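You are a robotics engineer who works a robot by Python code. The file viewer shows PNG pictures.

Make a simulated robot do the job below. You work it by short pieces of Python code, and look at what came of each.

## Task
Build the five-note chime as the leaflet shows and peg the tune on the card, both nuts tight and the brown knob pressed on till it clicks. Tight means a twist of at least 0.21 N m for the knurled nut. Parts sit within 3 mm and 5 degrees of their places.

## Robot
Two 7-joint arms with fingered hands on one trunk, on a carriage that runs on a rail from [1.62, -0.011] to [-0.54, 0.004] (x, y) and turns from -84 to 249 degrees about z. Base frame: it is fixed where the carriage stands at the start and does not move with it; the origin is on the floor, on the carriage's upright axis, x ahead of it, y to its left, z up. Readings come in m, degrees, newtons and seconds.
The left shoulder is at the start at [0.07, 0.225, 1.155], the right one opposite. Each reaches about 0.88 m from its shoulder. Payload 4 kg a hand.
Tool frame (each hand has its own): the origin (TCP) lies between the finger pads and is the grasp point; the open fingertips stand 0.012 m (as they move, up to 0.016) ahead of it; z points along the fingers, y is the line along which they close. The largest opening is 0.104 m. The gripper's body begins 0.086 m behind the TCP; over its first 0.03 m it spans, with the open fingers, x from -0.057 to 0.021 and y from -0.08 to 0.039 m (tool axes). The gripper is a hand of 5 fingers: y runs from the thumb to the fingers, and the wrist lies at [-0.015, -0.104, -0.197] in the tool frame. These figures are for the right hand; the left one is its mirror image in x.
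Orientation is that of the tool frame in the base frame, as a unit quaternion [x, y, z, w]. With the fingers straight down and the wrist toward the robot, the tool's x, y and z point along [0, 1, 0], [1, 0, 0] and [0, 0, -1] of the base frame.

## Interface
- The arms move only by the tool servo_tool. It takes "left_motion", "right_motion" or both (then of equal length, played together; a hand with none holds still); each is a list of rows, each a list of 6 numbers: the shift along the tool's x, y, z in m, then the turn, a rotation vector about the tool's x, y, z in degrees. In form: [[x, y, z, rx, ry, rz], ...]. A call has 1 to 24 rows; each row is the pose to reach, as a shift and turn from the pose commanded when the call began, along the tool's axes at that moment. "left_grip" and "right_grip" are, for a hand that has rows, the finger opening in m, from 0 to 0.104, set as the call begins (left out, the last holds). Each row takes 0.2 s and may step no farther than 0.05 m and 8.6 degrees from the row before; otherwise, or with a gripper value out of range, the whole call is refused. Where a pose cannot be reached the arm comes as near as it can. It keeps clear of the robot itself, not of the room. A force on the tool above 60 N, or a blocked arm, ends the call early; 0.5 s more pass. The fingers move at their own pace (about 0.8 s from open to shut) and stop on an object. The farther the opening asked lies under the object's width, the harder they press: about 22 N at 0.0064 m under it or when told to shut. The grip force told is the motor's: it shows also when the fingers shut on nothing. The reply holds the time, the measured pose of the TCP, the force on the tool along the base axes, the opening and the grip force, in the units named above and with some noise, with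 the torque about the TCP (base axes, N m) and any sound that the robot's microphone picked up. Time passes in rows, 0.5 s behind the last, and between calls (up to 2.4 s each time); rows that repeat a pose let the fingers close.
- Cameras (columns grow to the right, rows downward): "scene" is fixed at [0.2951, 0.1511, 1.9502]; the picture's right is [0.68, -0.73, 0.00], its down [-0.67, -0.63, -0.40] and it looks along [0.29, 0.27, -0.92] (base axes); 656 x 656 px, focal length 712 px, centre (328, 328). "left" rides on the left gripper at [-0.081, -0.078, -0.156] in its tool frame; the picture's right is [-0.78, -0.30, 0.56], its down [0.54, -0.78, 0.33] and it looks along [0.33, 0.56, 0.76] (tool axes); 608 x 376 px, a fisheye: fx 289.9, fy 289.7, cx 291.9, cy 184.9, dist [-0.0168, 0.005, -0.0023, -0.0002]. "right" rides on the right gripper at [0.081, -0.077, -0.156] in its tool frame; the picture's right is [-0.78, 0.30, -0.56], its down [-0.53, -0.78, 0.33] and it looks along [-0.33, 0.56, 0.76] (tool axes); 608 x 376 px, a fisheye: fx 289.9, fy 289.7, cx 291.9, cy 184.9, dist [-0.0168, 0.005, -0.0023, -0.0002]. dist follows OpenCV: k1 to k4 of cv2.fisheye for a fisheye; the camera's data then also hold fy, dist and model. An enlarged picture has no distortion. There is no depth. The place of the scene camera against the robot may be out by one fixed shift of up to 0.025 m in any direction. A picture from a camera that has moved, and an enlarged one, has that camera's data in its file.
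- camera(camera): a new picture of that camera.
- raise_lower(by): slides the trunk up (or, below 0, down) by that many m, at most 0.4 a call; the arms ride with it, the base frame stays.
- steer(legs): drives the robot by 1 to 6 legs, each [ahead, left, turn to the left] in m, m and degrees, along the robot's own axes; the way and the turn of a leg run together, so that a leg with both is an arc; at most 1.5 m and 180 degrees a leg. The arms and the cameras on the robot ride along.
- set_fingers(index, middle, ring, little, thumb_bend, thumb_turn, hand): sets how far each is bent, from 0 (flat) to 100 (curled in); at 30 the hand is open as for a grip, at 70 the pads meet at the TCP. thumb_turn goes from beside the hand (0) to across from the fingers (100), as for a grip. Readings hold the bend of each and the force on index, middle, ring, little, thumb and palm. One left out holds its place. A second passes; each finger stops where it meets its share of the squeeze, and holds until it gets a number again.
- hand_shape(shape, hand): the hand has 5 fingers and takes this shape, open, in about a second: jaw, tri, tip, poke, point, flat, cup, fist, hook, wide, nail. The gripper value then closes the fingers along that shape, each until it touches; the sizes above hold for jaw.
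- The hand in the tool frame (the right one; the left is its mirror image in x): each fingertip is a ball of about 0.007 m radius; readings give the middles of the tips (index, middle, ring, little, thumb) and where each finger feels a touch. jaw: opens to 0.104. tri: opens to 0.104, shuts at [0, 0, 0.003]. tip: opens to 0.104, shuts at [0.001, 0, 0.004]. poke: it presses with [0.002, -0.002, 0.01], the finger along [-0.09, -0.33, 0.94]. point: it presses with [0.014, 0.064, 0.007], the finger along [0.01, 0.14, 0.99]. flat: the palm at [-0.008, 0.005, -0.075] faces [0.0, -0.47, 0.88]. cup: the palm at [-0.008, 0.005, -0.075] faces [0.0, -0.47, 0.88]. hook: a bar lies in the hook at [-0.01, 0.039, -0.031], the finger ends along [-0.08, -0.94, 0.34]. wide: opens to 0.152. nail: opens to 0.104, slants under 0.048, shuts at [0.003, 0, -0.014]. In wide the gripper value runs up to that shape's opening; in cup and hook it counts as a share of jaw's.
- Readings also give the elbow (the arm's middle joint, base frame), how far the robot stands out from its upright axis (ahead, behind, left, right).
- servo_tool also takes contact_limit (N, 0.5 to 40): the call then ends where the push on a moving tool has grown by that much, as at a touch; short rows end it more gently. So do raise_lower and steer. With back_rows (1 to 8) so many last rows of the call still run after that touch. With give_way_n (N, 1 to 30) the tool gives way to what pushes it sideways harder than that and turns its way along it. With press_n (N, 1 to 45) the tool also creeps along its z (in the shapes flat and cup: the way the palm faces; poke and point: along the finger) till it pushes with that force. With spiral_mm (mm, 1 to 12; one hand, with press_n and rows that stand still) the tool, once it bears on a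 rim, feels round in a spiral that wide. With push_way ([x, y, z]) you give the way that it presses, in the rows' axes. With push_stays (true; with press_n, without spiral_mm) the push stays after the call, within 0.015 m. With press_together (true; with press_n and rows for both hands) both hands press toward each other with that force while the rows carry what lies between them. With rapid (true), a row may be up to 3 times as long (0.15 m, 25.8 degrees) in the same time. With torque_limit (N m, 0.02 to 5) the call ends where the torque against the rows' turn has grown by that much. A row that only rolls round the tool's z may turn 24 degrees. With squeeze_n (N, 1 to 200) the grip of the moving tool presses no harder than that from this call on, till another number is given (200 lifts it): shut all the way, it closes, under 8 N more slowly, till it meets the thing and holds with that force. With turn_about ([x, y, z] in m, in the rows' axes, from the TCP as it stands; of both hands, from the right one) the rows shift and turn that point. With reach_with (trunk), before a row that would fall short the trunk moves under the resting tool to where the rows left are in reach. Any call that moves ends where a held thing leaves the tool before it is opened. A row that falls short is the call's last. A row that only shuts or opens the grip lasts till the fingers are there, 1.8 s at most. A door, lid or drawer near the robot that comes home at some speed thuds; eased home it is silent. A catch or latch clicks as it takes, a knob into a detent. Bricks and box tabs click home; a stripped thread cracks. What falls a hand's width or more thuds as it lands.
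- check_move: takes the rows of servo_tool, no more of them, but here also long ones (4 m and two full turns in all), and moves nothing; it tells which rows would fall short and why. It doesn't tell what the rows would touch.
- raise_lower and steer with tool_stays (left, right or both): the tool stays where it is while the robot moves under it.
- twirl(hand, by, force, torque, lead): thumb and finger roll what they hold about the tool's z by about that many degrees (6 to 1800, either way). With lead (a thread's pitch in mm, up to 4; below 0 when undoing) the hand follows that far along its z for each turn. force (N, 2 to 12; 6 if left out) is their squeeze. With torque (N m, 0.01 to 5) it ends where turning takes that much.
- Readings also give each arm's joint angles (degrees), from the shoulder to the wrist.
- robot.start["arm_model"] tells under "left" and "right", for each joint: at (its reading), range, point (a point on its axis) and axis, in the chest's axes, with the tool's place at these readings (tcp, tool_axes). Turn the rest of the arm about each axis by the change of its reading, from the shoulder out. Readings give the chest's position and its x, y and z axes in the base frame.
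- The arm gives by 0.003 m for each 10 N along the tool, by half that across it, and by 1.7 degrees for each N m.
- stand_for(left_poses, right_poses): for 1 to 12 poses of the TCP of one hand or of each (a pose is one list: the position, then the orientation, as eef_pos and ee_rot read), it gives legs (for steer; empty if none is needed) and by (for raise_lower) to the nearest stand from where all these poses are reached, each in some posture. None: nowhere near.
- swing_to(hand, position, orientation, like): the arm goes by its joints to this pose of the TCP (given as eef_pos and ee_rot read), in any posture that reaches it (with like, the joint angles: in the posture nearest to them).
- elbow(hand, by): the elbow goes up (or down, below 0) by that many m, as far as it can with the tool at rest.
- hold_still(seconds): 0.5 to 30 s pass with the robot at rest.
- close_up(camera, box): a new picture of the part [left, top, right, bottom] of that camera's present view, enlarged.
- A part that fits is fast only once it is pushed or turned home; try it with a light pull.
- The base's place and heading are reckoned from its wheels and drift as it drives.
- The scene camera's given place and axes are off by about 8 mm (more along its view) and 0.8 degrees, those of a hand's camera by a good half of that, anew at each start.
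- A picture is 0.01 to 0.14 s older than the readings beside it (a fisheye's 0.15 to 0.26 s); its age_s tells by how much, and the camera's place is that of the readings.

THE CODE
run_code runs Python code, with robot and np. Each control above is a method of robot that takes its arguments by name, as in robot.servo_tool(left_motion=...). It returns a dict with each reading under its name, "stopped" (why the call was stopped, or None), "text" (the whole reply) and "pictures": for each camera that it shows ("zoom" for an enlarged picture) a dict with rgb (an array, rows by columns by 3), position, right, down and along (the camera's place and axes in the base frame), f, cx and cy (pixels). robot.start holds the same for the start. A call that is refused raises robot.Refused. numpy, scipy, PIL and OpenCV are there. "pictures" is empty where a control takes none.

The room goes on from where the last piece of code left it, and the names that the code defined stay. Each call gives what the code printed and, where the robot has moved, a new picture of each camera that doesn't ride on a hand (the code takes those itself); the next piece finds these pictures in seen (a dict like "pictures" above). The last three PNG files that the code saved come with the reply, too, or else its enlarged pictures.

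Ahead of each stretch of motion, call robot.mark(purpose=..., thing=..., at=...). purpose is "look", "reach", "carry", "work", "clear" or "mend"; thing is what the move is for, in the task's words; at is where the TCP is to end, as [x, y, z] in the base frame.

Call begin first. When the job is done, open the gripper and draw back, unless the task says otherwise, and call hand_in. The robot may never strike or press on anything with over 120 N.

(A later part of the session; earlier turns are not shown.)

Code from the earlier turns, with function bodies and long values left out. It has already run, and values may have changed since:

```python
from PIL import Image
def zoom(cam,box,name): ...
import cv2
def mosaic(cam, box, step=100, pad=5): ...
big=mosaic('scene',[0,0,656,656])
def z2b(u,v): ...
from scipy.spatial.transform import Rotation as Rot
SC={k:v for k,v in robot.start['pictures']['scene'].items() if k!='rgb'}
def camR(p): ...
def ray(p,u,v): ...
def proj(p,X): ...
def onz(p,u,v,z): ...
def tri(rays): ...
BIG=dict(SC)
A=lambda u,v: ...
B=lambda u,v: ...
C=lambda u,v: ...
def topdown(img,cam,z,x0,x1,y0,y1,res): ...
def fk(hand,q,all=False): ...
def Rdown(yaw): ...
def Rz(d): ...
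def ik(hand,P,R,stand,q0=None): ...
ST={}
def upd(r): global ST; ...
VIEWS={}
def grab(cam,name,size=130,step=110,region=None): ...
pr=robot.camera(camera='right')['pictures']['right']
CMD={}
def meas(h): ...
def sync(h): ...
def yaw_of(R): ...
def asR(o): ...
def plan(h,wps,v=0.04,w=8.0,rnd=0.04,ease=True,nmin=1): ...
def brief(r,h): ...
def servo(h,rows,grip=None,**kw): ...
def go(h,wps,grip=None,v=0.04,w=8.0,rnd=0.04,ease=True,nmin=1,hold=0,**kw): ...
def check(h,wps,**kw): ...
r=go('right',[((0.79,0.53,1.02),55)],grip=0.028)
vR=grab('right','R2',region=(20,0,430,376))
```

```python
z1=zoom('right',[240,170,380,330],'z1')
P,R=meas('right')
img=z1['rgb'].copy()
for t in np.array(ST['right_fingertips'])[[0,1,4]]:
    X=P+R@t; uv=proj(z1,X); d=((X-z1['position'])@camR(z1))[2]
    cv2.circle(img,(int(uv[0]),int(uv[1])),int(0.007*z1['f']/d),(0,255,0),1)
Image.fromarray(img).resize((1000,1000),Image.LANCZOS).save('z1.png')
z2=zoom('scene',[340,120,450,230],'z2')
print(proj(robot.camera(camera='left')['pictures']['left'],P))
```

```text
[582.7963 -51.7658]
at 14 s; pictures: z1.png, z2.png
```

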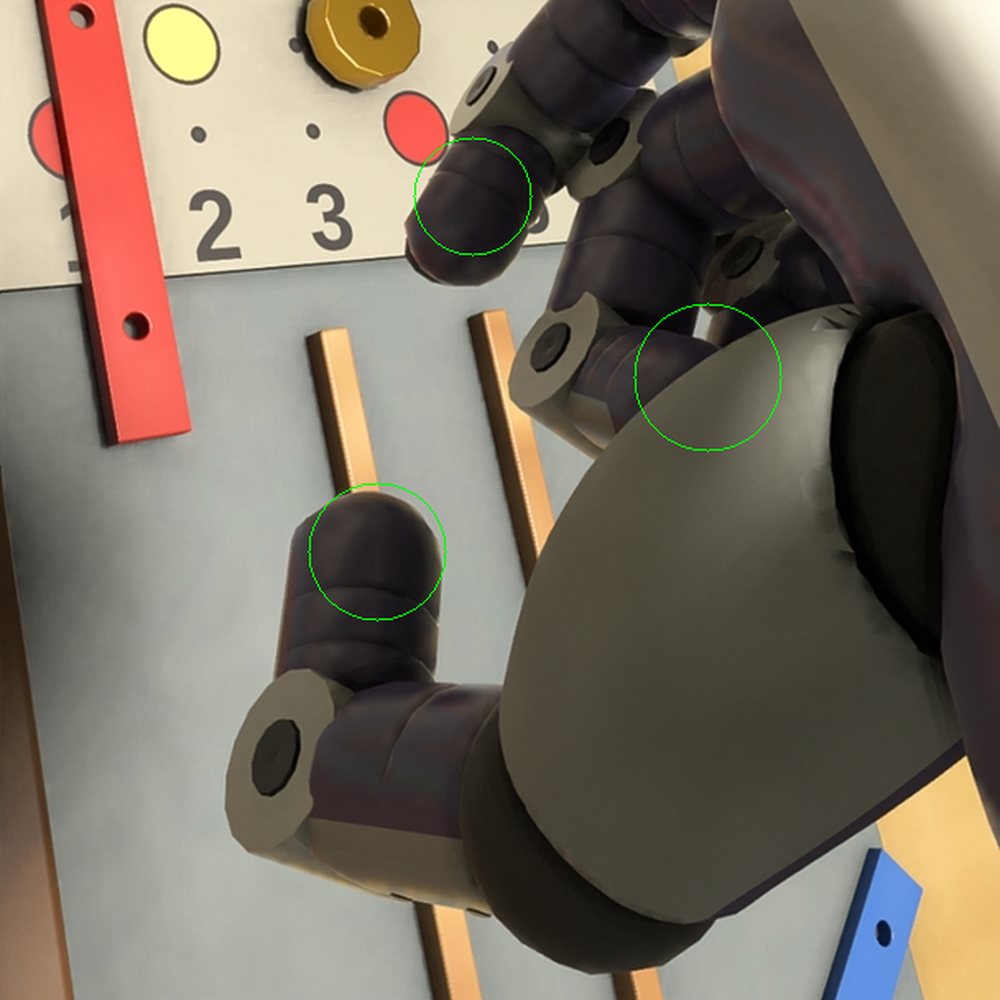

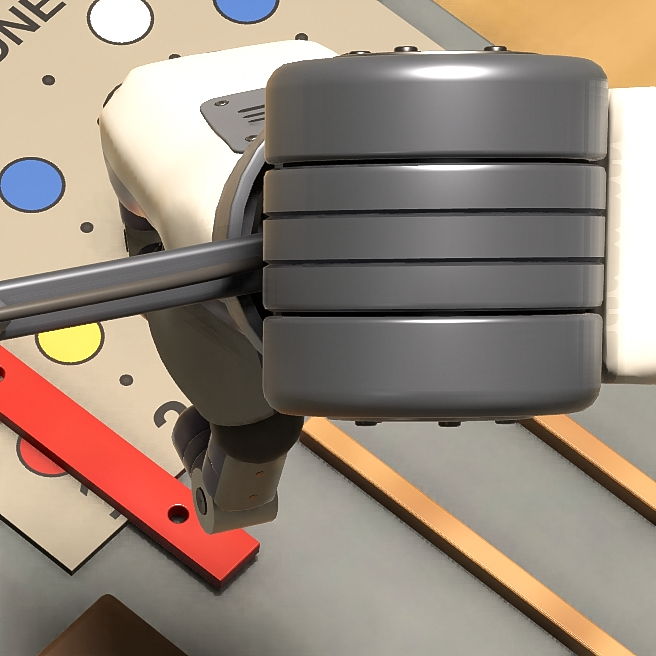

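```python
def totool(h,p,u,v,axis,val,st=None):
    st=st or ST
    P=np.array(st[h+'_eef_pos']);R=Rot.from_quat(st[h+'_ee_rot']).as_matrix()
    o,d=ray(p,u,v); o=R.T@(o-P); d=R.T@d
    return o+d*(val-o[axis])/d[axis]
k=608/1000
print('thumb IP',totool('right',z1,277*k,757*k,0,0.010),'index DIP',totool('right',z1,482*k,86*k,0,0.009),'mid DIP',totool('right',z1,550*k,348*k,0,-0.002))
# ---- corrected cameras
CAL={'scene':np.zeros(6),'left':np.zeros(6),'right':np.zeros(6)}   # shift (camera axes), rotvec (camera axes)
VIEWS['S0']=dict(cam='scene',full=SC,tiles=[dict(BIG,rgb=big,cx=1970.5,cy=1970.5)],name='S0')
def cpose(V,cal=None,dv=None):
    cal=CAL[V['cam']] if cal is None else cal
    R=camR(V['full']); P=np.array(V['full']['position'],float)
    P=P+R@cal[:3]; R=R@Rot.from_rotvec(cal[3:]).as_matrix()
    dv=V.get('dv') if dv is None else dv
    if dv is not None: P=P+dv[:3]; R=Rot.from_rotvec(dv[3:]).as_matrix()@R
    return P,R
def sample(V,c):
    # c: points in camera axes -> colours from the best tile
    out=np.zeros(c.shape[:-1]+(3,),np.uint8); best=np.zeros(c.shape[:-1])
    zz=np.maximum(c[...,2],1e-6); x=c[...,0]/zz; y=c[...,1]/zz
    for t in V['tiles']:
        u=(t['cx']+t['f']*x-0.5).astype(np.float32); v=(t['cy']+t['f']*y-0.5).astype(np.float32)
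        Hh,Ww=t['rgb'].shape[:2]
        m=np.minimum(np.minimum(u,Ww-1-u),np.minimum(v,Hh-1-v))
        sc=np.where(m>2,t['f']*(1+np.minimum(m,60)/300),0)
        sel=sc>best
        if sel.any():
            w=cv2.remap(t['rgb'],u,v,cv2.INTER_CUBIC); out[sel]=w[sel]; best[sel]=sc[sel]
    return out,best>0
def ortho(V,X,half,res):
    hx,hy=(half,half) if np.isscalar(half) else half
    nx=int(round(hx/res)); ny=int(round(hy/res))
    gx,gy=np.meshgrid(np.arange(-nx,nx+1)*res,-np.arange(-ny,ny+1)*res)
    W=np.stack([X[0]+gx,X[1]+gy,np.full_like(gx,X[2])],-1)
    P,R=cpose(V); return sample(V,(W-P)@R)
def cdir(V,X):
    P,R=cpose(V); c=(np.array(X)-P)@R; return c/np.linalg.norm(c)
def wray(V,c):
    P,R=cpose(V); return P,R@c
ims=[ortho(VIEWS[n],(0.6,0.52,0.86),(0.5,0.24),0.0006)[0] for n in('R1','R2','L1','S1')]
Image.fromarray(np.vstack(ims[:2])).save('o1.png');Image.fromarray(np.vstack(ims[2:])).save('o2.png')
```

```text
thumb IP [ 0.01   -0.0461 -0.0239] index DIP [ 0.009   0.0322 -0.0183] mid DIP [-0.002   0.0002 -0.03  ]
at 14 s; pictures: o1.png, o2.png
```

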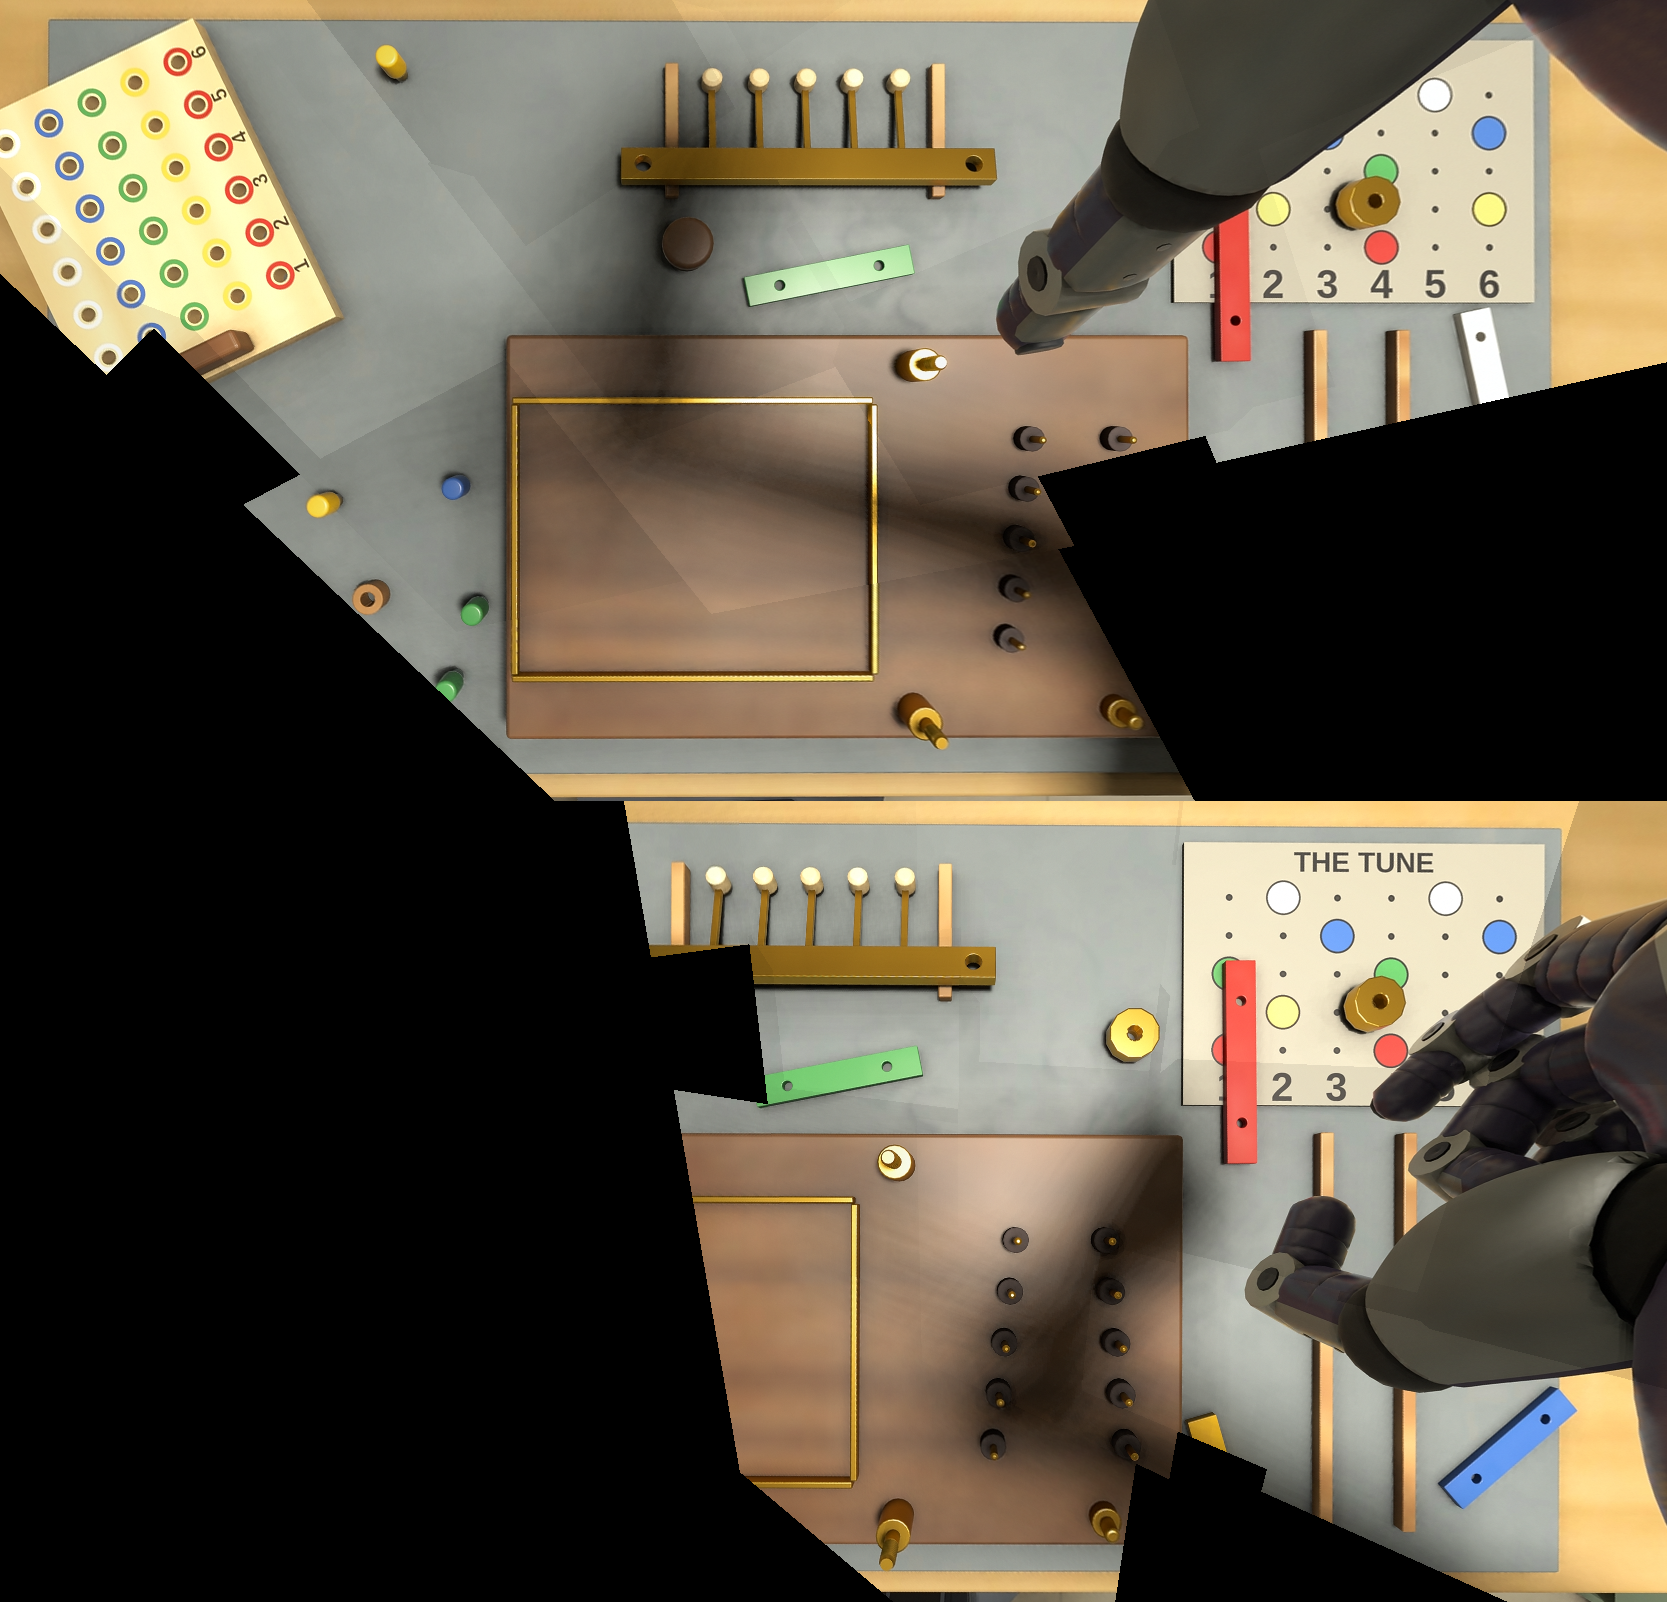

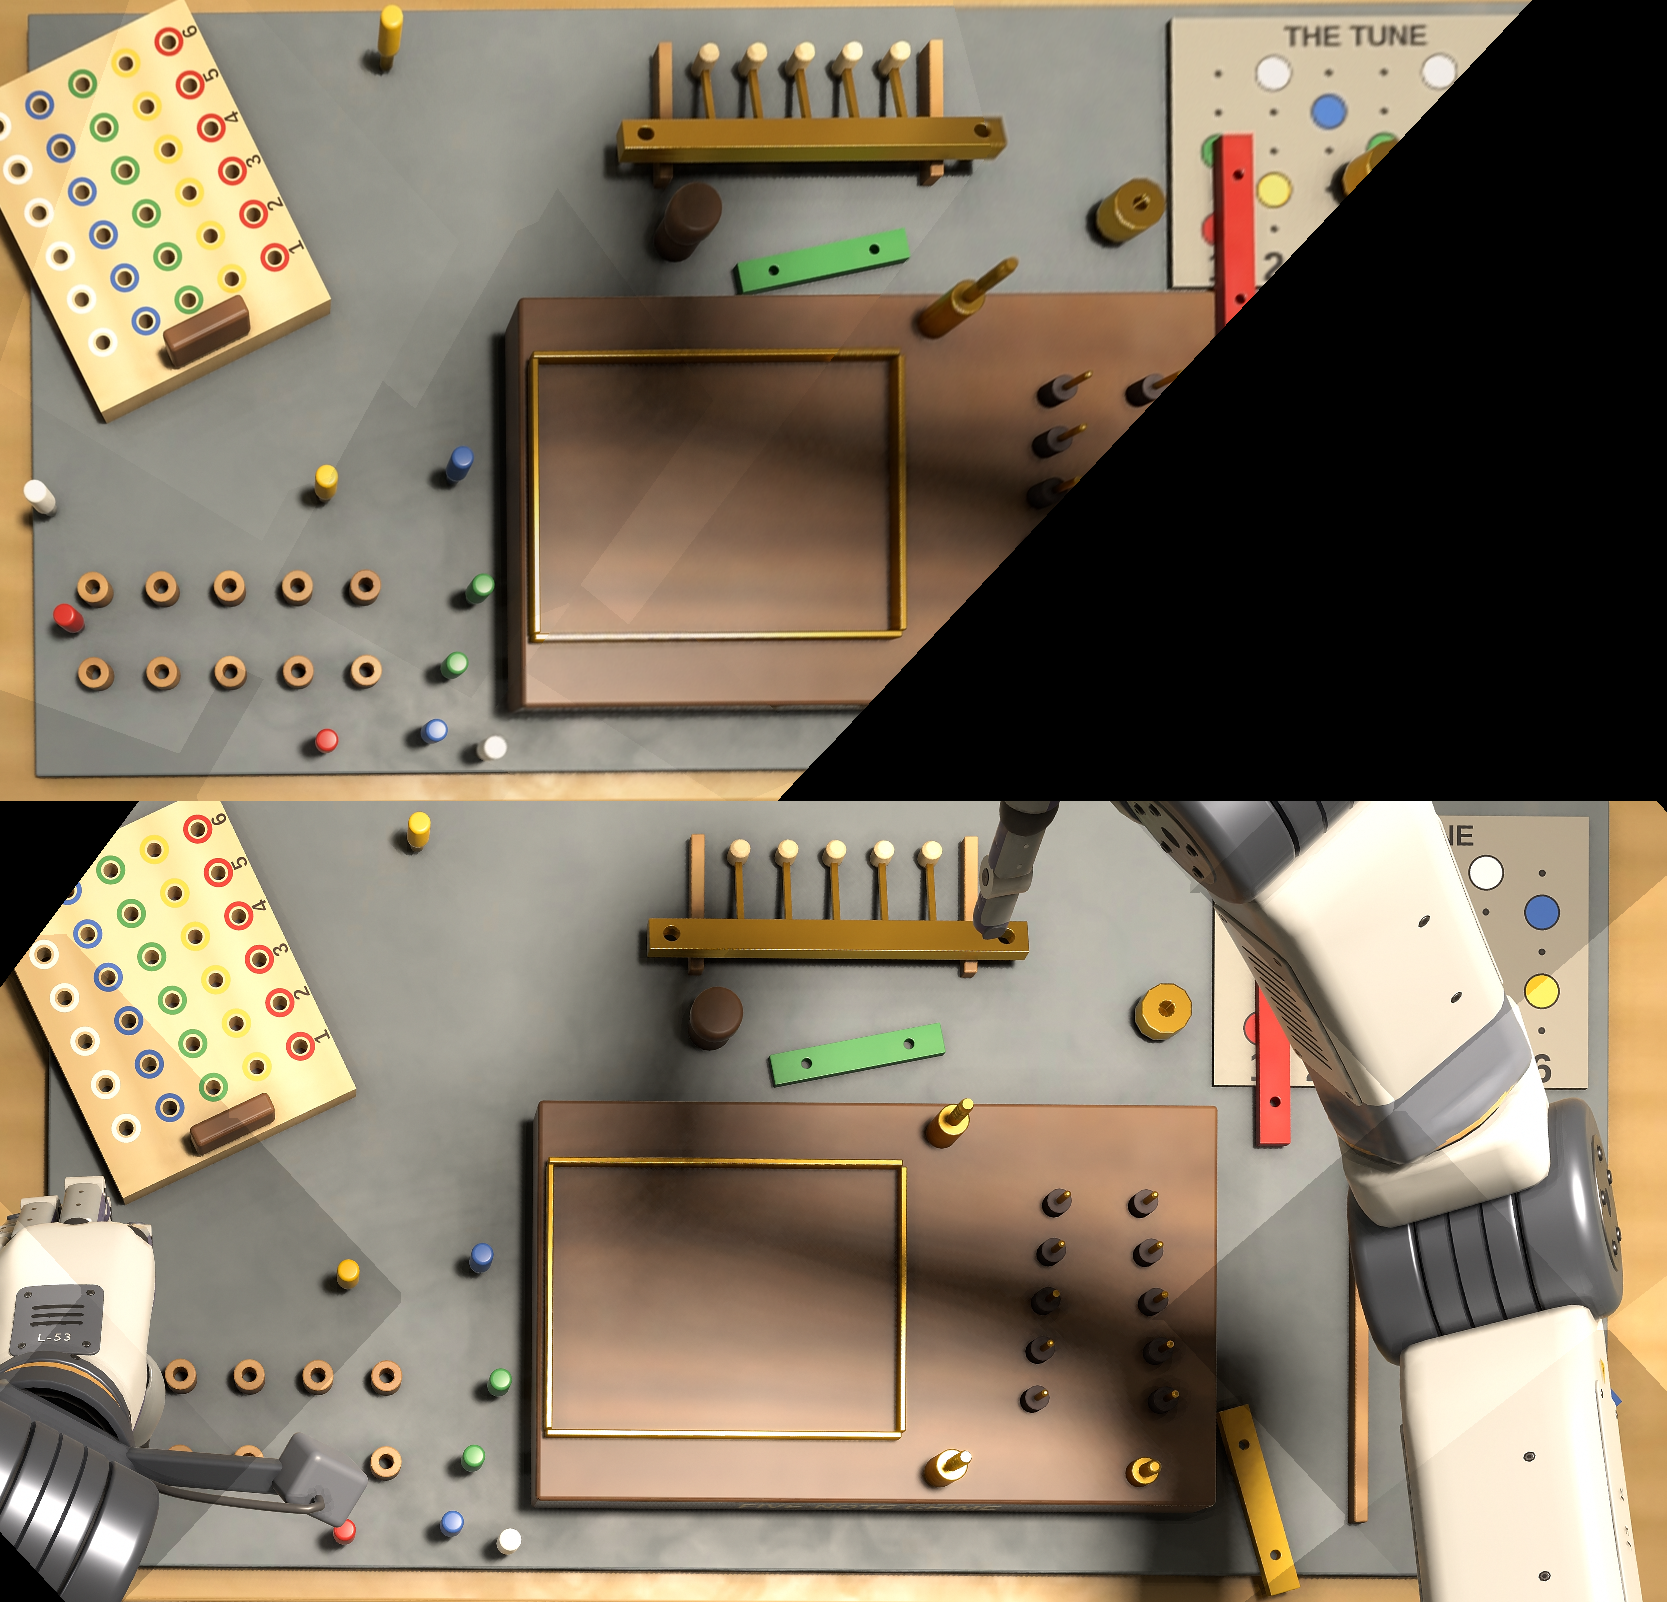

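```python
OBS={}; FEAT={}; GROUP={}; SIG={}
def addobs(vn,f,X,sig=None):
    OBS[(vn,f)]=cdir(VIEWS[vn],X); SIG[(vn,f)]=sig or 0.0005
def o2w(u,v):
    if v>800: v-=801
    return (0.6+(u-833)*0.0006,0.52-(v-400)*0.0006,0.86)
man={'g1':dict(R1=(780,285),R2=(787,1086),L1=(774,270),S1=(807,1063)),
'g2':dict(R1=(879,265),R2=(887,1066),L1=(874,249),S1=(909,1043)),
'rail1':dict(R1=(643,163),L1=(646,133),S1=(671,933)),
'rail2':dict(R1=(974,163),R2=(974,962),L1=(983,130),S1=(1006,936)),
'r1':dict(R1=(1235,320),R2=(1242,1123),L1=(1241,299),S1=(1275,1102)),
'c13':dict(R1=(1272,209),R2=(1283,1012),L1=(1274,190)),
'c40':dict(R1=(1435,95),R2=(1445,898),L1=(1438,72),S1=(1486,873)),
'c51':dict(R1=(1488,133),R2=(1499,936),S1=(1542,912)),
'h04':dict(R1=(280,275),L1=(274,257),S1=(300,1046)),
'h54':dict(R1=(178,62),L1=(169,41),S1=(197,829)),
'h00':dict(R1=(108,357),L1=(103,342),S1=(126,1128)),
'postF':dict(R1=(941,362),R2=(887,1157),L1=(1011,264),S1=(967,1104)),
'postN':dict(R1=(942,743),R2=(886,1563),S1=(965,1457)),
'kpin':dict(R1=(1136,722),R2=(1113,1534),S1=(1154,1466)),
'fNW':dict(R1=(515,401),L1=(534,356),S1=(550,1162)),
'fNE':dict(R1=(874,402),R2=(855,1201),L1=(902,354),S1=(903,1164)),
'fSE':dict(R1=(874,677),R2=(854,1483),L1=(903,632),S1=(902,1434)),
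'fSW':dict(R1=(514,677),L1=(536,637),S1=(548,1432)),
'b2':dict(R2=(1545,1419)),'b1':dict(R2=(1476,1478)),'w2':dict(R1=(1480,336)),
'ringF5':dict(R1=(367,599),L1=(365,584),S1=(386,1376)),
'nutA':dict(R2=(1135,1033),L1=(1141,200),S1=(1167,1008)),'nutB':dict(R1=(1376,200),R2=(1380,1001))}
for f,d in man.items():
    for vn,uv in d.items(): addobs(vn,f,o2w(*uv),0.0012)
for f,(u,v) in {'b2':(1756,925),'b1':(1685,986),'w2':(1697,637),'nutB':(1581,492)}.items(): addobs('S0',f,(u*.0006,.95-v*.0006,.86),0.0012)
from scipy.sparse import lil_matrix
EXTRA=[]
def BA(verbose=True):
    fs=sorted({f for _,f in OBS}); 
    for f in fs:
        if f not in FEAT: FEAT[f]=tri([wray(VIEWS[vn],c) for (vn,g),c in OBS.items() if g==f])[0]
    vs=sorted({vn for vn,_ in OBS}); hv=[v for v in vs if VIEWS[v]['cam']!='scene']
    cams=['scene','left','right']; gs=sorted({GROUP[f] for f in fs if f in GROUP})
    fi={f:i for i,f in enumerate(fs)}
    x0=np.r_[np.concatenate([CAL[c] for c in cams]),np.concatenate([VIEWS[v].get('dv',np.zeros(6)) for v in hv]),np.concatenate([FEAT[f] for f in fs]),[np.mean([FEAT[f][2] for f in fs if GROUP.get(f)==g]) for g in gs]]
    nf0=18+6*len(hv); ng0=nf0+3*len(fs)
    per={v:[(fi[f],c,SIG[(vn,f)]) for (vn,f),c in OBS.items() if vn==v] for v in vs}
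    per={v:(np.array([a for a,_,_ in L]),np.array([c for _,c,_ in L]),np.array([s for _,_,s in L])) for v,L in per.items()}
    gi=np.array([[fi[f],gs.index(GROUP[f])] for f in fs if f in GROUP],int).reshape(-1,2)
    ps=np.r_[[.015]*3,[.009]*3,([.003]*3+[.005]*3)*2,([.0005]*3+[.0017]*3)*len(hv)]
    def res(x,split=False):
        F=x[nf0:ng0].reshape(-1,3); out=[]; d={}
        for v in vs:
            V=VIEWS[v]; k=cams.index(V['cam'])
            P,R=cpose(V,x[6*k:6*k+6],x[18+6*hv.index(v):24+6*hv.index(v)] if v in hv else np.zeros(6))
            idx,c,s=per[v]; e=np.cross((F[idx]-P)@R,c); d[v]=e; out.append((e/s[:,None]).ravel())
        if split: return d
        out.append(x[:nf0]/ps)
        if len(gi): out.append((F[gi[:,0],2]-x[ng0:][gi[:,1]])/0.0002)
        for ex in EXTRA: out.append(ex(lambda f:F[fi[f]],{c:x[6*i:6*i+6] for i,c in enumerate(cams)}))
        return np.concatenate(out)
    x=x0.copy(); nob=3*len(OBS)
    for it in range(6):
        r0=res(x); J=np.empty((len(r0),len(x)))
        for j in range(len(x)):
            xx=x.copy(); xx[j]+=1e-6; J[:,j]=(res(xx)-r0)/1e-6
        w=np.ones(len(r0)); 
        if it>0: w[:nob]=np.repeat(1/np.sqrt(1+(np.linalg.norm(r0[:nob].reshape(-1,3),axis=1)/2)**2),3)
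        Jw=J*w[:,None]; Hs=Jw.T@Jw+1e2*np.eye(len(x)); dx=-np.linalg.solve(Hs,Jw.T@(r0*w)); x+=dx
    sd=np.sqrt(np.diag(np.linalg.inv(Hs)))
    for i,c in enumerate(cams): CAL[c]=x[6*i:6*i+6]
    for i,v in enumerate(hv): VIEWS[v]['dv']=x[18+6*i:24+6*i]
    for f in fs: FEAT[f]=x[nf0+3*fi[f]:nf0+3*fi[f]+3]
    if verbose:
        for i,c in enumerate(cams): print(c,np.round(CAL[c][:3]*1000,1),np.round(np.degrees(CAL[c][3:]),2),'sd',np.round(sd[6*i:6*i+3]*1000,1),np.round(np.degrees(sd[6*i+3:6*i+6]),2))
        for v,e in res(x,True).items():
            n=np.linalg.norm(e,axis=1)*1000; dv=VIEWS[v].get('dv',np.zeros(6))
            print(v,len(n),'med %.2f max %.2f'%(np.median(n),n.max()),fs[per[v][0][n.argmax()]],'dv',np.round(dv[:3]*1000,1),np.round(np.degrees(dv[3:]),2))
        print({g:round(x[ng0+i],4) for i,g in enumerate(gs)})
BA()
for f in FEAT: print(f,FEAT[f])
```

```text
scene [ 0.3 18.3 10.3] [ 0.03 -0.12 -0.4 ] sd [5.5 5.2 5.4] [0.26 0.27 0.2 ]
left [ 2.7  2.3 -1.3] [-0.02  0.28  0.47] sd [2.2 2.2 2.2] [0.22 0.2  0.19]
right [-0.1 -2.1 -1.6] [-0.04  0.11 -0.19] sd [2.  2.2 2.3] [0.19 0.2  0.19]
L1 17 med 0.21 max 1.12 nutA dv [ 0.  -0.1 -0. ] [-0.04  0.   -0.05]
R1 21 med 0.18 max 0.64 c13 dv [0.1 0.  0.1] [ 0.03 -0.05 -0.06]
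R2 16 med 0.36 max 0.61 nutA dv [-0.1  0.1 -0.1] [-0.01  0.04  0.07]
S0 4 med 0.29 max 0.44 b1 dv [0. 0. 0.] [0. 0. 0.]
S1 19 med 0.18 max 0.49 fNE dv [0. 0. 0.] [0. 0. 0.]
{}
b1 [0.993  0.3519 0.8559]
b2 [1.0348 0.3884 0.8561]
c13 [0.8748 0.6387 0.8516]
c40 [0.975  0.7092 0.8515]
c51 [1.0083 0.6858 0.8516]
fNE [0.6179 0.5198 0.8864]
fNW [0.4141 0.5202 0.8856]
fSE [0.6177 0.3644 0.8873]
fSW [0.4139 0.364  0.8863]
g1 [0.5697 0.5909 0.8551]
g2 [0.6305 0.6035 0.8542]
h00 [0.167  0.5463 0.8627]
h04 [0.269  0.5955 0.8622]
h54 [0.2077 0.7232 0.8619]
kpin [0.7573 0.3444 0.9004]
nutA [0.7793 0.6215 0.8641]
nutB [0.9237 0.64   0.8663]
postF [0.6414 0.5407 0.9224]
postN [0.6414 0.3443 0.9236]
r1 [0.847  0.5691 0.8572]
rail1 [0.4863 0.6612 0.8677]
rail2 [0.6834 0.6617 0.8667]
ringF5 [0.3211 0.4016 0.8625]
w2 [1.0007 0.5602 0.8536]
at 14 s; pictures: none, as the robot has not moved
```

```python
def circ(V,X,r,search=0.002,res=0.0001,rs=(0.92,0.96,1,1.04,1.08),arc=None):
    half=r*max(rs)+search+0.0008
    img,ok=ortho(V,X,half,res)
    if ok.mean()<0.98: return None
    g=cv2.GaussianBlur(np.sqrt(img.astype(np.float32)+8)*16,(0,0),1.2)
    gx=cv2.Sobel(g,cv2.CV_32F,1,0,ksize=3)/8; gy=cv2.Sobel(g,cv2.CV_32F,0,1,ksize=3)/8
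    n=img.shape[0]//2; s=int(search/res)
    best=None
    angs=np.linspace(0,2*np.pi,48,endpoint=False) if arc is None else np.radians(np.linspace(arc[0],arc[1],36))
    U,Vv=np.meshgrid(np.arange(-s,s+1)+n,np.arange(-s,s+1)+n); U=U.astype(np.float32);Vv=Vv.astype(np.float32)
    Rg=[np.linalg.norm(gx*np.float32(np.cos(a))-gy*np.float32(np.sin(a)),axis=-1) for a in angs]
    Tg=[np.linalg.norm(gx*np.float32(np.sin(a))+gy*np.float32(np.cos(a)),axis=-1) for a in angs]
    Sg=[np.sqrt(np.maximum(a-b,0)) for a,b in zip(Rg,Tg)]
    for k in rs:
        rr=r*k/res
        sc=np.mean([cv2.remap(S_,U+np.float32(rr*np.cos(a)),Vv-np.float32(rr*np.sin(a)),cv2.INTER_LINEAR) for a,S_ in zip(angs,Sg)],0)
        j,i=np.unravel_index(sc.argmax(),sc.shape)
        if best is None or sc[j,i]>best[0]:
            di=dj=0
            if 0<i<2*s: di=0.5*(sc[j,i-1]-sc[j,i+1])/(sc[j,i-1]-2*sc[j,i]+sc[j,i+1]-1e-9)
            if 0<j<2*s: dj=0.5*(sc[j-1,i]-sc[j+1,i])/(sc[j-1,i]-2*sc[j,i]+sc[j+1,i]-1e-9)
            best=(sc[j,i],i+di-s,j+dj-s,r*k)
    sc,i,j,rb=best
    Xn=np.array([X[0]+i*res,X[1]-j*res,X[2]])
    vis=img.copy(); cv2.circle(vis,(int(round((n+i)*16)),int(round((n+j)*16))),int(round(rb/res*16)),(0,255,0),1,cv2.LINE_AA,4)
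    return dict(X=Xn,score=float(sc),r=rb,vis=vis)
def sheet(items,name,size=150,cols=10):
    rows=int(np.ceil(len(items)/cols)); S=np.zeros((rows*size,min(cols,len(items))*size,3),np.uint8)
    for k,(lab,im) in enumerate(items):
        t=cv2.resize(im,(size,size),interpolation=cv2.INTER_AREA if im.shape[0]>size else cv2.INTER_CUBIC); cv2.putText(t,lab,(2,12),0,0.4,(255,0,255),1)
        S[k//cols*size:(k//cols+1)*size,k%cols*size:(k%cols+1)*size]=t
    Image.fromarray(S).save(name+'.png')
RAD={}
ex=(FEAT['c51']-FEAT['c13']); 
M=np.linalg.solve(np.array([[1,3,1],[4,0,1],[5,1,1.]]),np.array([FEAT['c13'],FEAT['c40'],FEAT['c51']]))
bigdots={(1,0),(4,0),(2,1),(5,1),(0,2),(3,2),(1,3),(5,3),(0,4),(3,4)}
CARD={}
for c in range(6):
    for r_ in range(5):
        if (c,r_) in {(0,2),(0,3),(0,4),(3,2),(3,3),(2,3)}: continue
        f='c%d%d'%(c,r_); CARD[f]=np.array([c,r_,1])@M; CARD[f][2]=0.8515; RAD[f]=0.0095 if (c,r_) in bigdots else 0.0019; GROUP[f]='card'
M2=np.linalg.solve(np.array([[0,0,1],[0,4,1],[5,4,1.]]),np.array([FEAT['h00'],FEAT['h04'],FEAT['h54']]))
print(M,M2,np.linalg.norm(M2[:2],axis=1))
for c in range(6):
    for r_ in range(5):
        if r_ in (1,2,4) and c in(0,2,3,5) or (c,r_)==(0,0):
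            f='h%d%d'%(c,r_); CARD[f]=np.array([c,r_,1])@M2; RAD[f]=0.0085; GROUP[f]='board'
for f in('g1','g2','r1','b1','b2','w2'): CARD[f]=FEAT[f]; RAD[f]=0.003
def td2(u,v,z):
    V=VIEWS['S0']; c=(np.array([u*.0006,.95-v*.0006,.86])-SC['position'])@camR(SC); P,R=cpose(V); d=R@c; return P+d*(z-P[2])/d[2]
for f,(u,v,z) in {'w1':(1714,719,.855),'y1':(1442,1070,.855),'y2':(1411,960,.855),'r2':(1441,492,.857)}.items(): CARD[f]=td2(u,v,z); RAD[f]=0.003
for f in('rail1','rail2'): CARD[f]=FEAT[f]; RAD[f]=0.005
items=[]; found={}
for f,X in CARD.items():
    for vn in ('S0' if f[0]!='h' else 'S1','R1','R2','L1'):
        o=circ(VIEWS[vn],X,RAD[f],search=0.002)
        if o: found[(vn,f)]=o; items.append(('%s %s %.1f'%(vn,f,o['score']),o['vis']))
sheet(items,'sh',size=110,cols=16)
```

```text
[[ 0.0334  0.0001  0.0001]
 [-0.     -0.0234  0.0001]
 [ 0.8415  0.7089  0.8513]] [[-0.0123  0.0255 -0.0001]
 [ 0.0255  0.0123 -0.0001]
 [ 0.167   0.5463  0.8627]] [0.0283 0.0283]
at 14 s; pictures: sh.png
```

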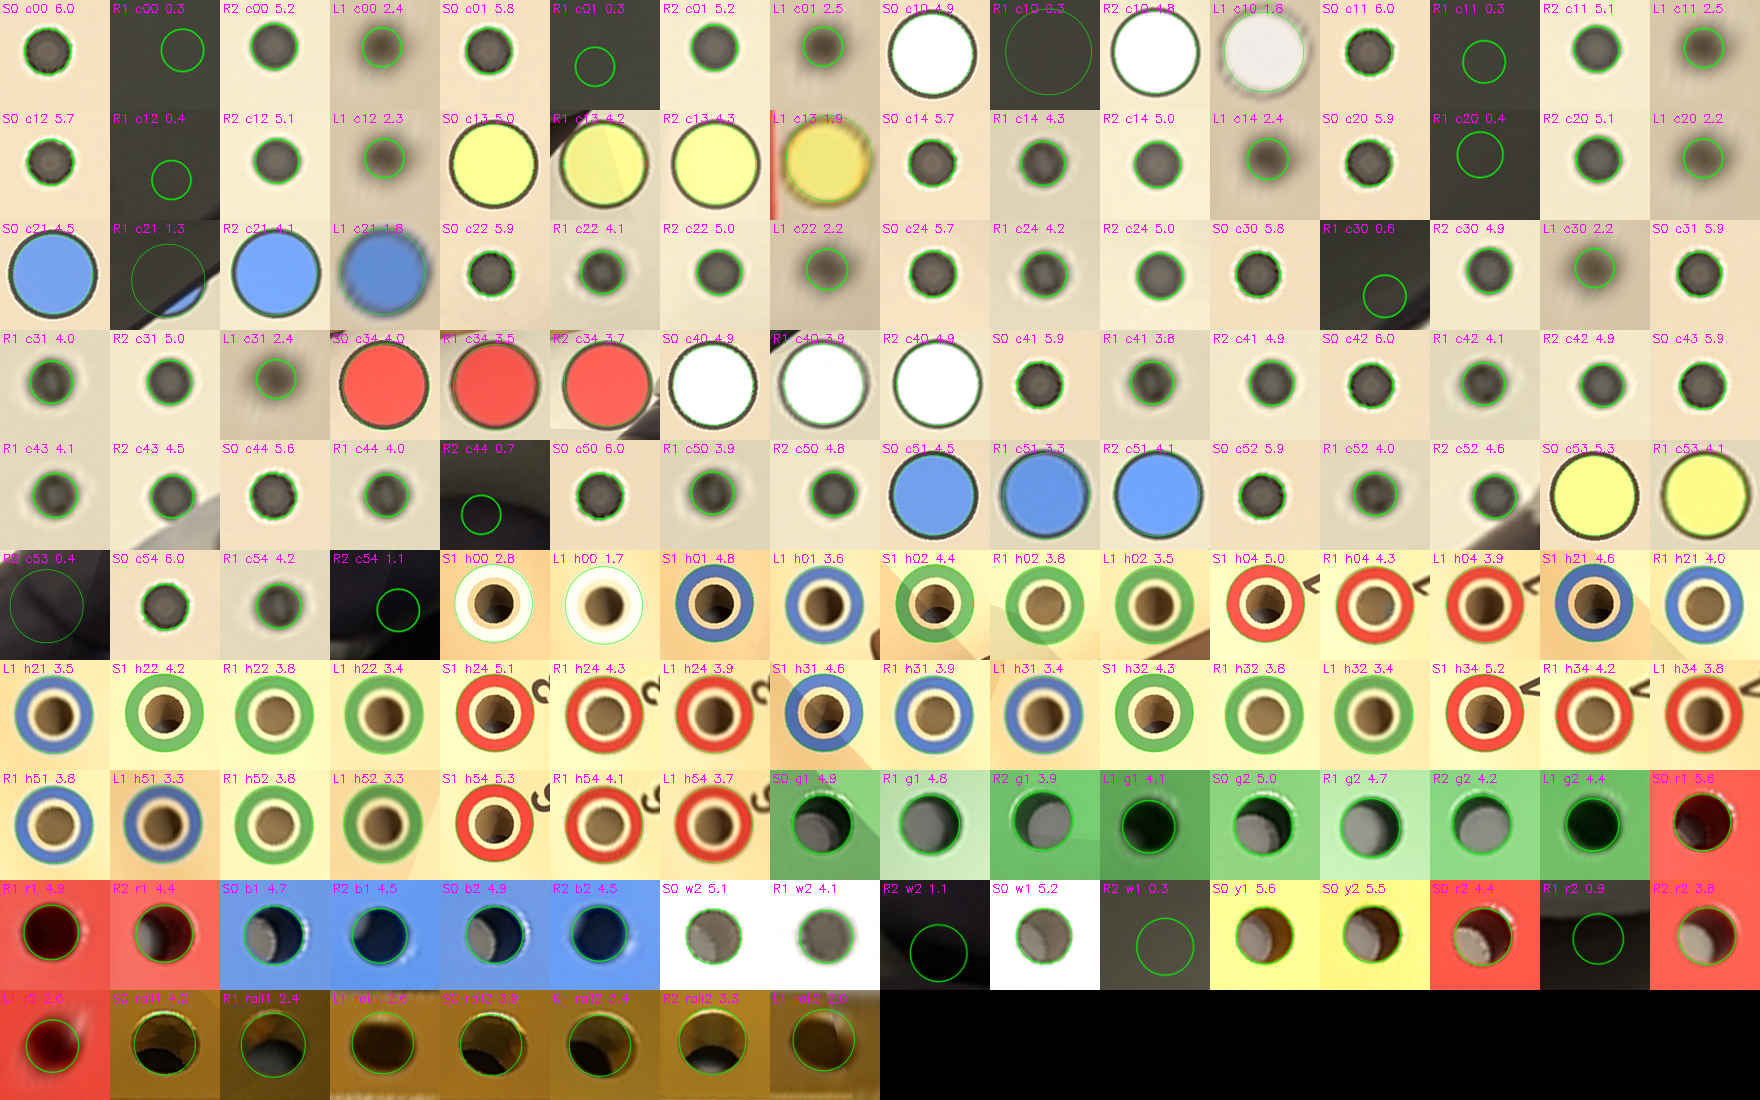

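```python
for (vn,f),o in found.items():
    if o['score']>2.0:
        if vn=='S0' and ('S1',f) in OBS: del OBS[('S1',f)]
        addobs(vn,f,o['X'],0.0004 if (vn=='L1' and f[0] in 'cr') or f.startswith('rail') else 0.00015)
        FEAT.setdefault(f,CARD[f])
for f in('g1','g2','b1','b2','w1','w2','y1','y2'): GROUP[f]='bar'
BA()
for f in('g1','g2','b1','b2','w1','w2','y1','y2','r1','r2','rail1','rail2','postF','postN'): print(f,FEAT[f])
print({f:round(found[('S0',f)]['r'],4) for f in ('g1','b1','w1','y1','r1','rail1')})
a=ortho(VIEWS['S0'],(0.745,0.44,0.8935),(0.06,0.075),0.00015)[0]
b=ortho(VIEWS['R2'],(0.745,0.44,0.8935),(0.06,0.075),0.00015)[0]
b=(255*(b/255.)**0.6).astype(np.uint8)
Image.fromarray(np.hstack([a,b])).save('pins.png')
```

```text
scene [ 3.  22.5 12.5] [ 0.23 -0.28 -0.31] sd [2.1 2.2 4. ] [0.11 0.1  0.17]
left [ 2.9  2.6 -1.4] [0.11 0.25 0.44] sd [1.9 1.6 1.9] [0.15 0.12 0.16]
right [-0.5 -1.4 -2.7] [ 0.05  0.17 -0.14] sd [1.7 1.7 1.9] [0.13 0.11 0.15]
L1 37 med 0.06 max 1.03 nutA dv [ 0.  -0.1 -0. ] [-0.02  0.   -0.05]
R1 43 med 0.03 max 0.58 c51 dv [0.2 0.  0.2] [ 0.07 -0.07 -0.11]
R2 35 med 0.04 max 1.02 c34 dv [-0.2  0.1 -0.2] [-0.02  0.07  0.12]
S0 37 med 0.02 max 0.26 c21 dv [0. 0. 0.] [0. 0. 0.]
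S1 20 med 0.02 max 0.57 fNE dv [0. 0. 0.] [0. 0. 0.]
{'bar': np.float64(0.8565), 'board': np.float64(0.8638), 'card': np.float64(0.8545)}
g1 [0.5689 0.5907 0.8565]
g2 [0.6295 0.6027 0.8565]
b1 [0.9912 0.3521 0.8566]
b2 [1.0333 0.3885 0.8565]
w1 [1.0083 0.5106 0.8565]
w2 [0.998  0.5592 0.8565]
y1 [0.8481 0.3015 0.8565]
y2 [0.8292 0.3666 0.8565]
r1 [0.8451 0.5688 0.8595]
r2 [0.8443 0.6426 0.8594]
rail1 [0.486  0.6607 0.8697]
rail2 [0.6819 0.6609 0.8691]
postF [0.6406 0.5401 0.924 ]
postN [0.6407 0.3442 0.9242]
{'g1': 0.0032, 'b1': 0.0032, 'w1': 0.003, 'y1': 0.0031, 'r1': 0.0031, 'rail1': 0.0046}
at 14 s; pictures: pins.png
```

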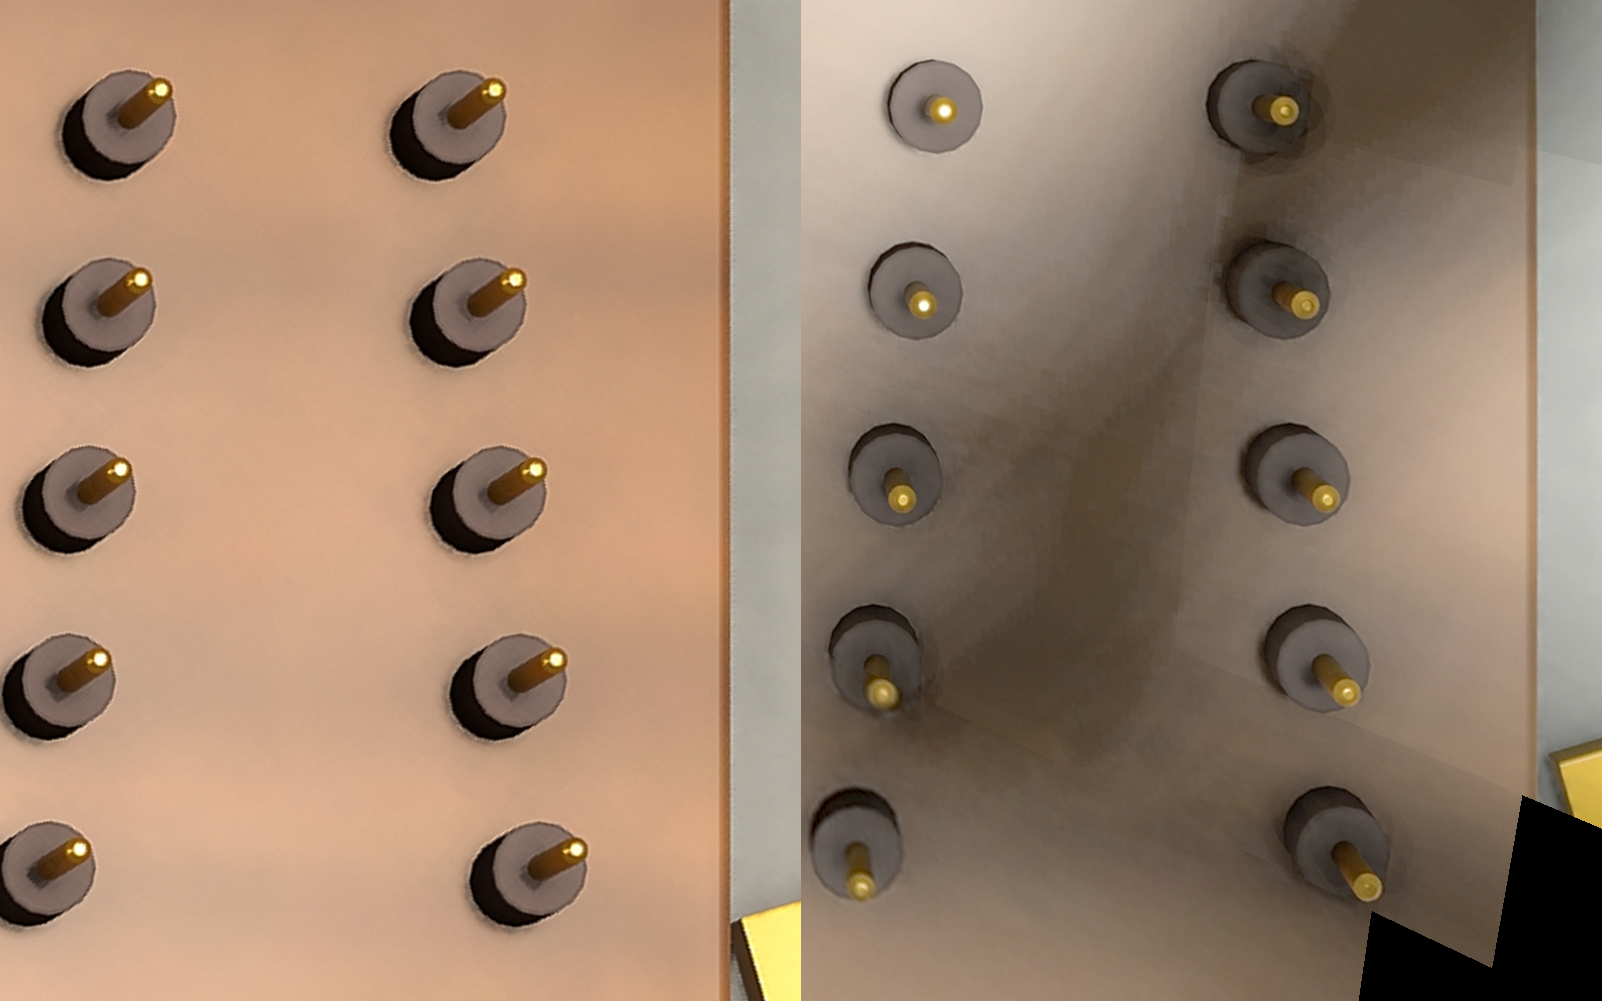

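```python
pS=[(161,90),(140,279),(120,469),(99,659),(78,849),(494,91),(514,279),(535,469),(554,660),(574,849)]
pR=[(944,111),(923,305),(902,499),(881,693),(860,886),(1284,111),(1305,305),(1326,499),(1347,693),(1368,887)]
gS=[(129,117),(109,305),(89,493),(69,681),(49,868),(460,117),(480,305),(500,493),(520,681),(540,869)]
gR=[(936,107),(916,293),(896,479),(876,665),(857,852),(1263,107),(1283,293),(1304,479),(1323,666),(1343,852)]
p2w=lambda u,v:(0.745+(u%801-400)*.00015,0.44-(v-500)*.00015,0.8935)
for i in range(10):
    nm='wbgyr'[i%5]+'LR'[i//5]
    addobs('S0','pin'+nm,p2w(*pS[i]),0.0003); addobs('R2','pin'+nm,p2w(*pR[i]),0.0003); GROUP['pin'+nm]='pin'
    addobs('S0','gr'+nm,p2w(*gS[i]),0.0003); addobs('R2','gr'+nm,p2w(*gR[i]),0.0003); GROUP['gr'+nm]='grom'; RAD['gr'+nm]=0.007
BA(False)
for c in 'wbgyr': print(c,FEAT['pin'+c+'L'],FEAT['pin'+c+'R'],FEAT['gr'+c+'L'],FEAT['gr'+c+'R'],np.linalg.norm(FEAT[c+'1']-FEAT[c+'2']))
def barpose(c):
    a,b=FEAT[c+'1'],FEAT[c+'2']; d=b-a
    return (a+b)/2,np.degrees(np.arctan2(d[1],d[0]))
m,ang=barpose('w'); print(m,ang)
robot.mark(purpose='reach',thing='white bar',at=[float(m[0]),float(m[1]),0.895])
r=go('right',[((m[0]-0.01,m[1],0.94),ang-90+3),((m[0],m[1],0.895),ang-90)],rnd=0.05)
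vR=grab('right','R3',region=(60,20,430,376))
Image.fromarray(vR['full']['rgb']).resize((1216,752),Image.LANCZOS).save('r.png')
```

```text
w [0.7059 0.499  0.9016] [0.7555 0.499  0.9016] [0.7058 0.499  0.8899] [0.7556 0.499  0.8899] 0.0496743912019729
b [0.7028 0.4708 0.9016] [0.7585 0.4708 0.9016] [0.7028 0.4707 0.8899] [0.7586 0.4708 0.8899] 0.05573008945406473
g [0.6998 0.4425 0.9016] [0.7616 0.4426 0.9016] [0.6998 0.4425 0.8899] [0.7617 0.4425 0.8899] 0.06177656323960949
y [0.6967 0.4143 0.9016] [0.7645 0.4142 0.9016] [0.6968 0.4142 0.8899] [0.7647 0.4141 0.8899] 0.0678589308129664
r [0.6936 0.386  0.9016] [0.7675 0.386  0.9016] [0.6938 0.3859 0.8899] [0.7677 0.3858 0.8899] 0.07386115290251492
[1.0034 0.5353 0.8565] 101.97368244939987
t16.2 right pos [1.0031 0.5351 0.8948] yaw 12.34 tilt [-0.25  0.05] F [-0.8, -0.2, 0.0] T [-0.03, -0.01, 0.01] open 0.0281 gf 0.1 ff [0.0, 0.0, 0.1, 0.1, 0.0, 0.1] stop: None
   extra {"right joints allow a turn about the tool's z of": [90.0, -90.0]}
R3 16 tiles 23.9s [0.9104 0.5998 1.0499]
at 16 s; pictures: scene, r.png
```

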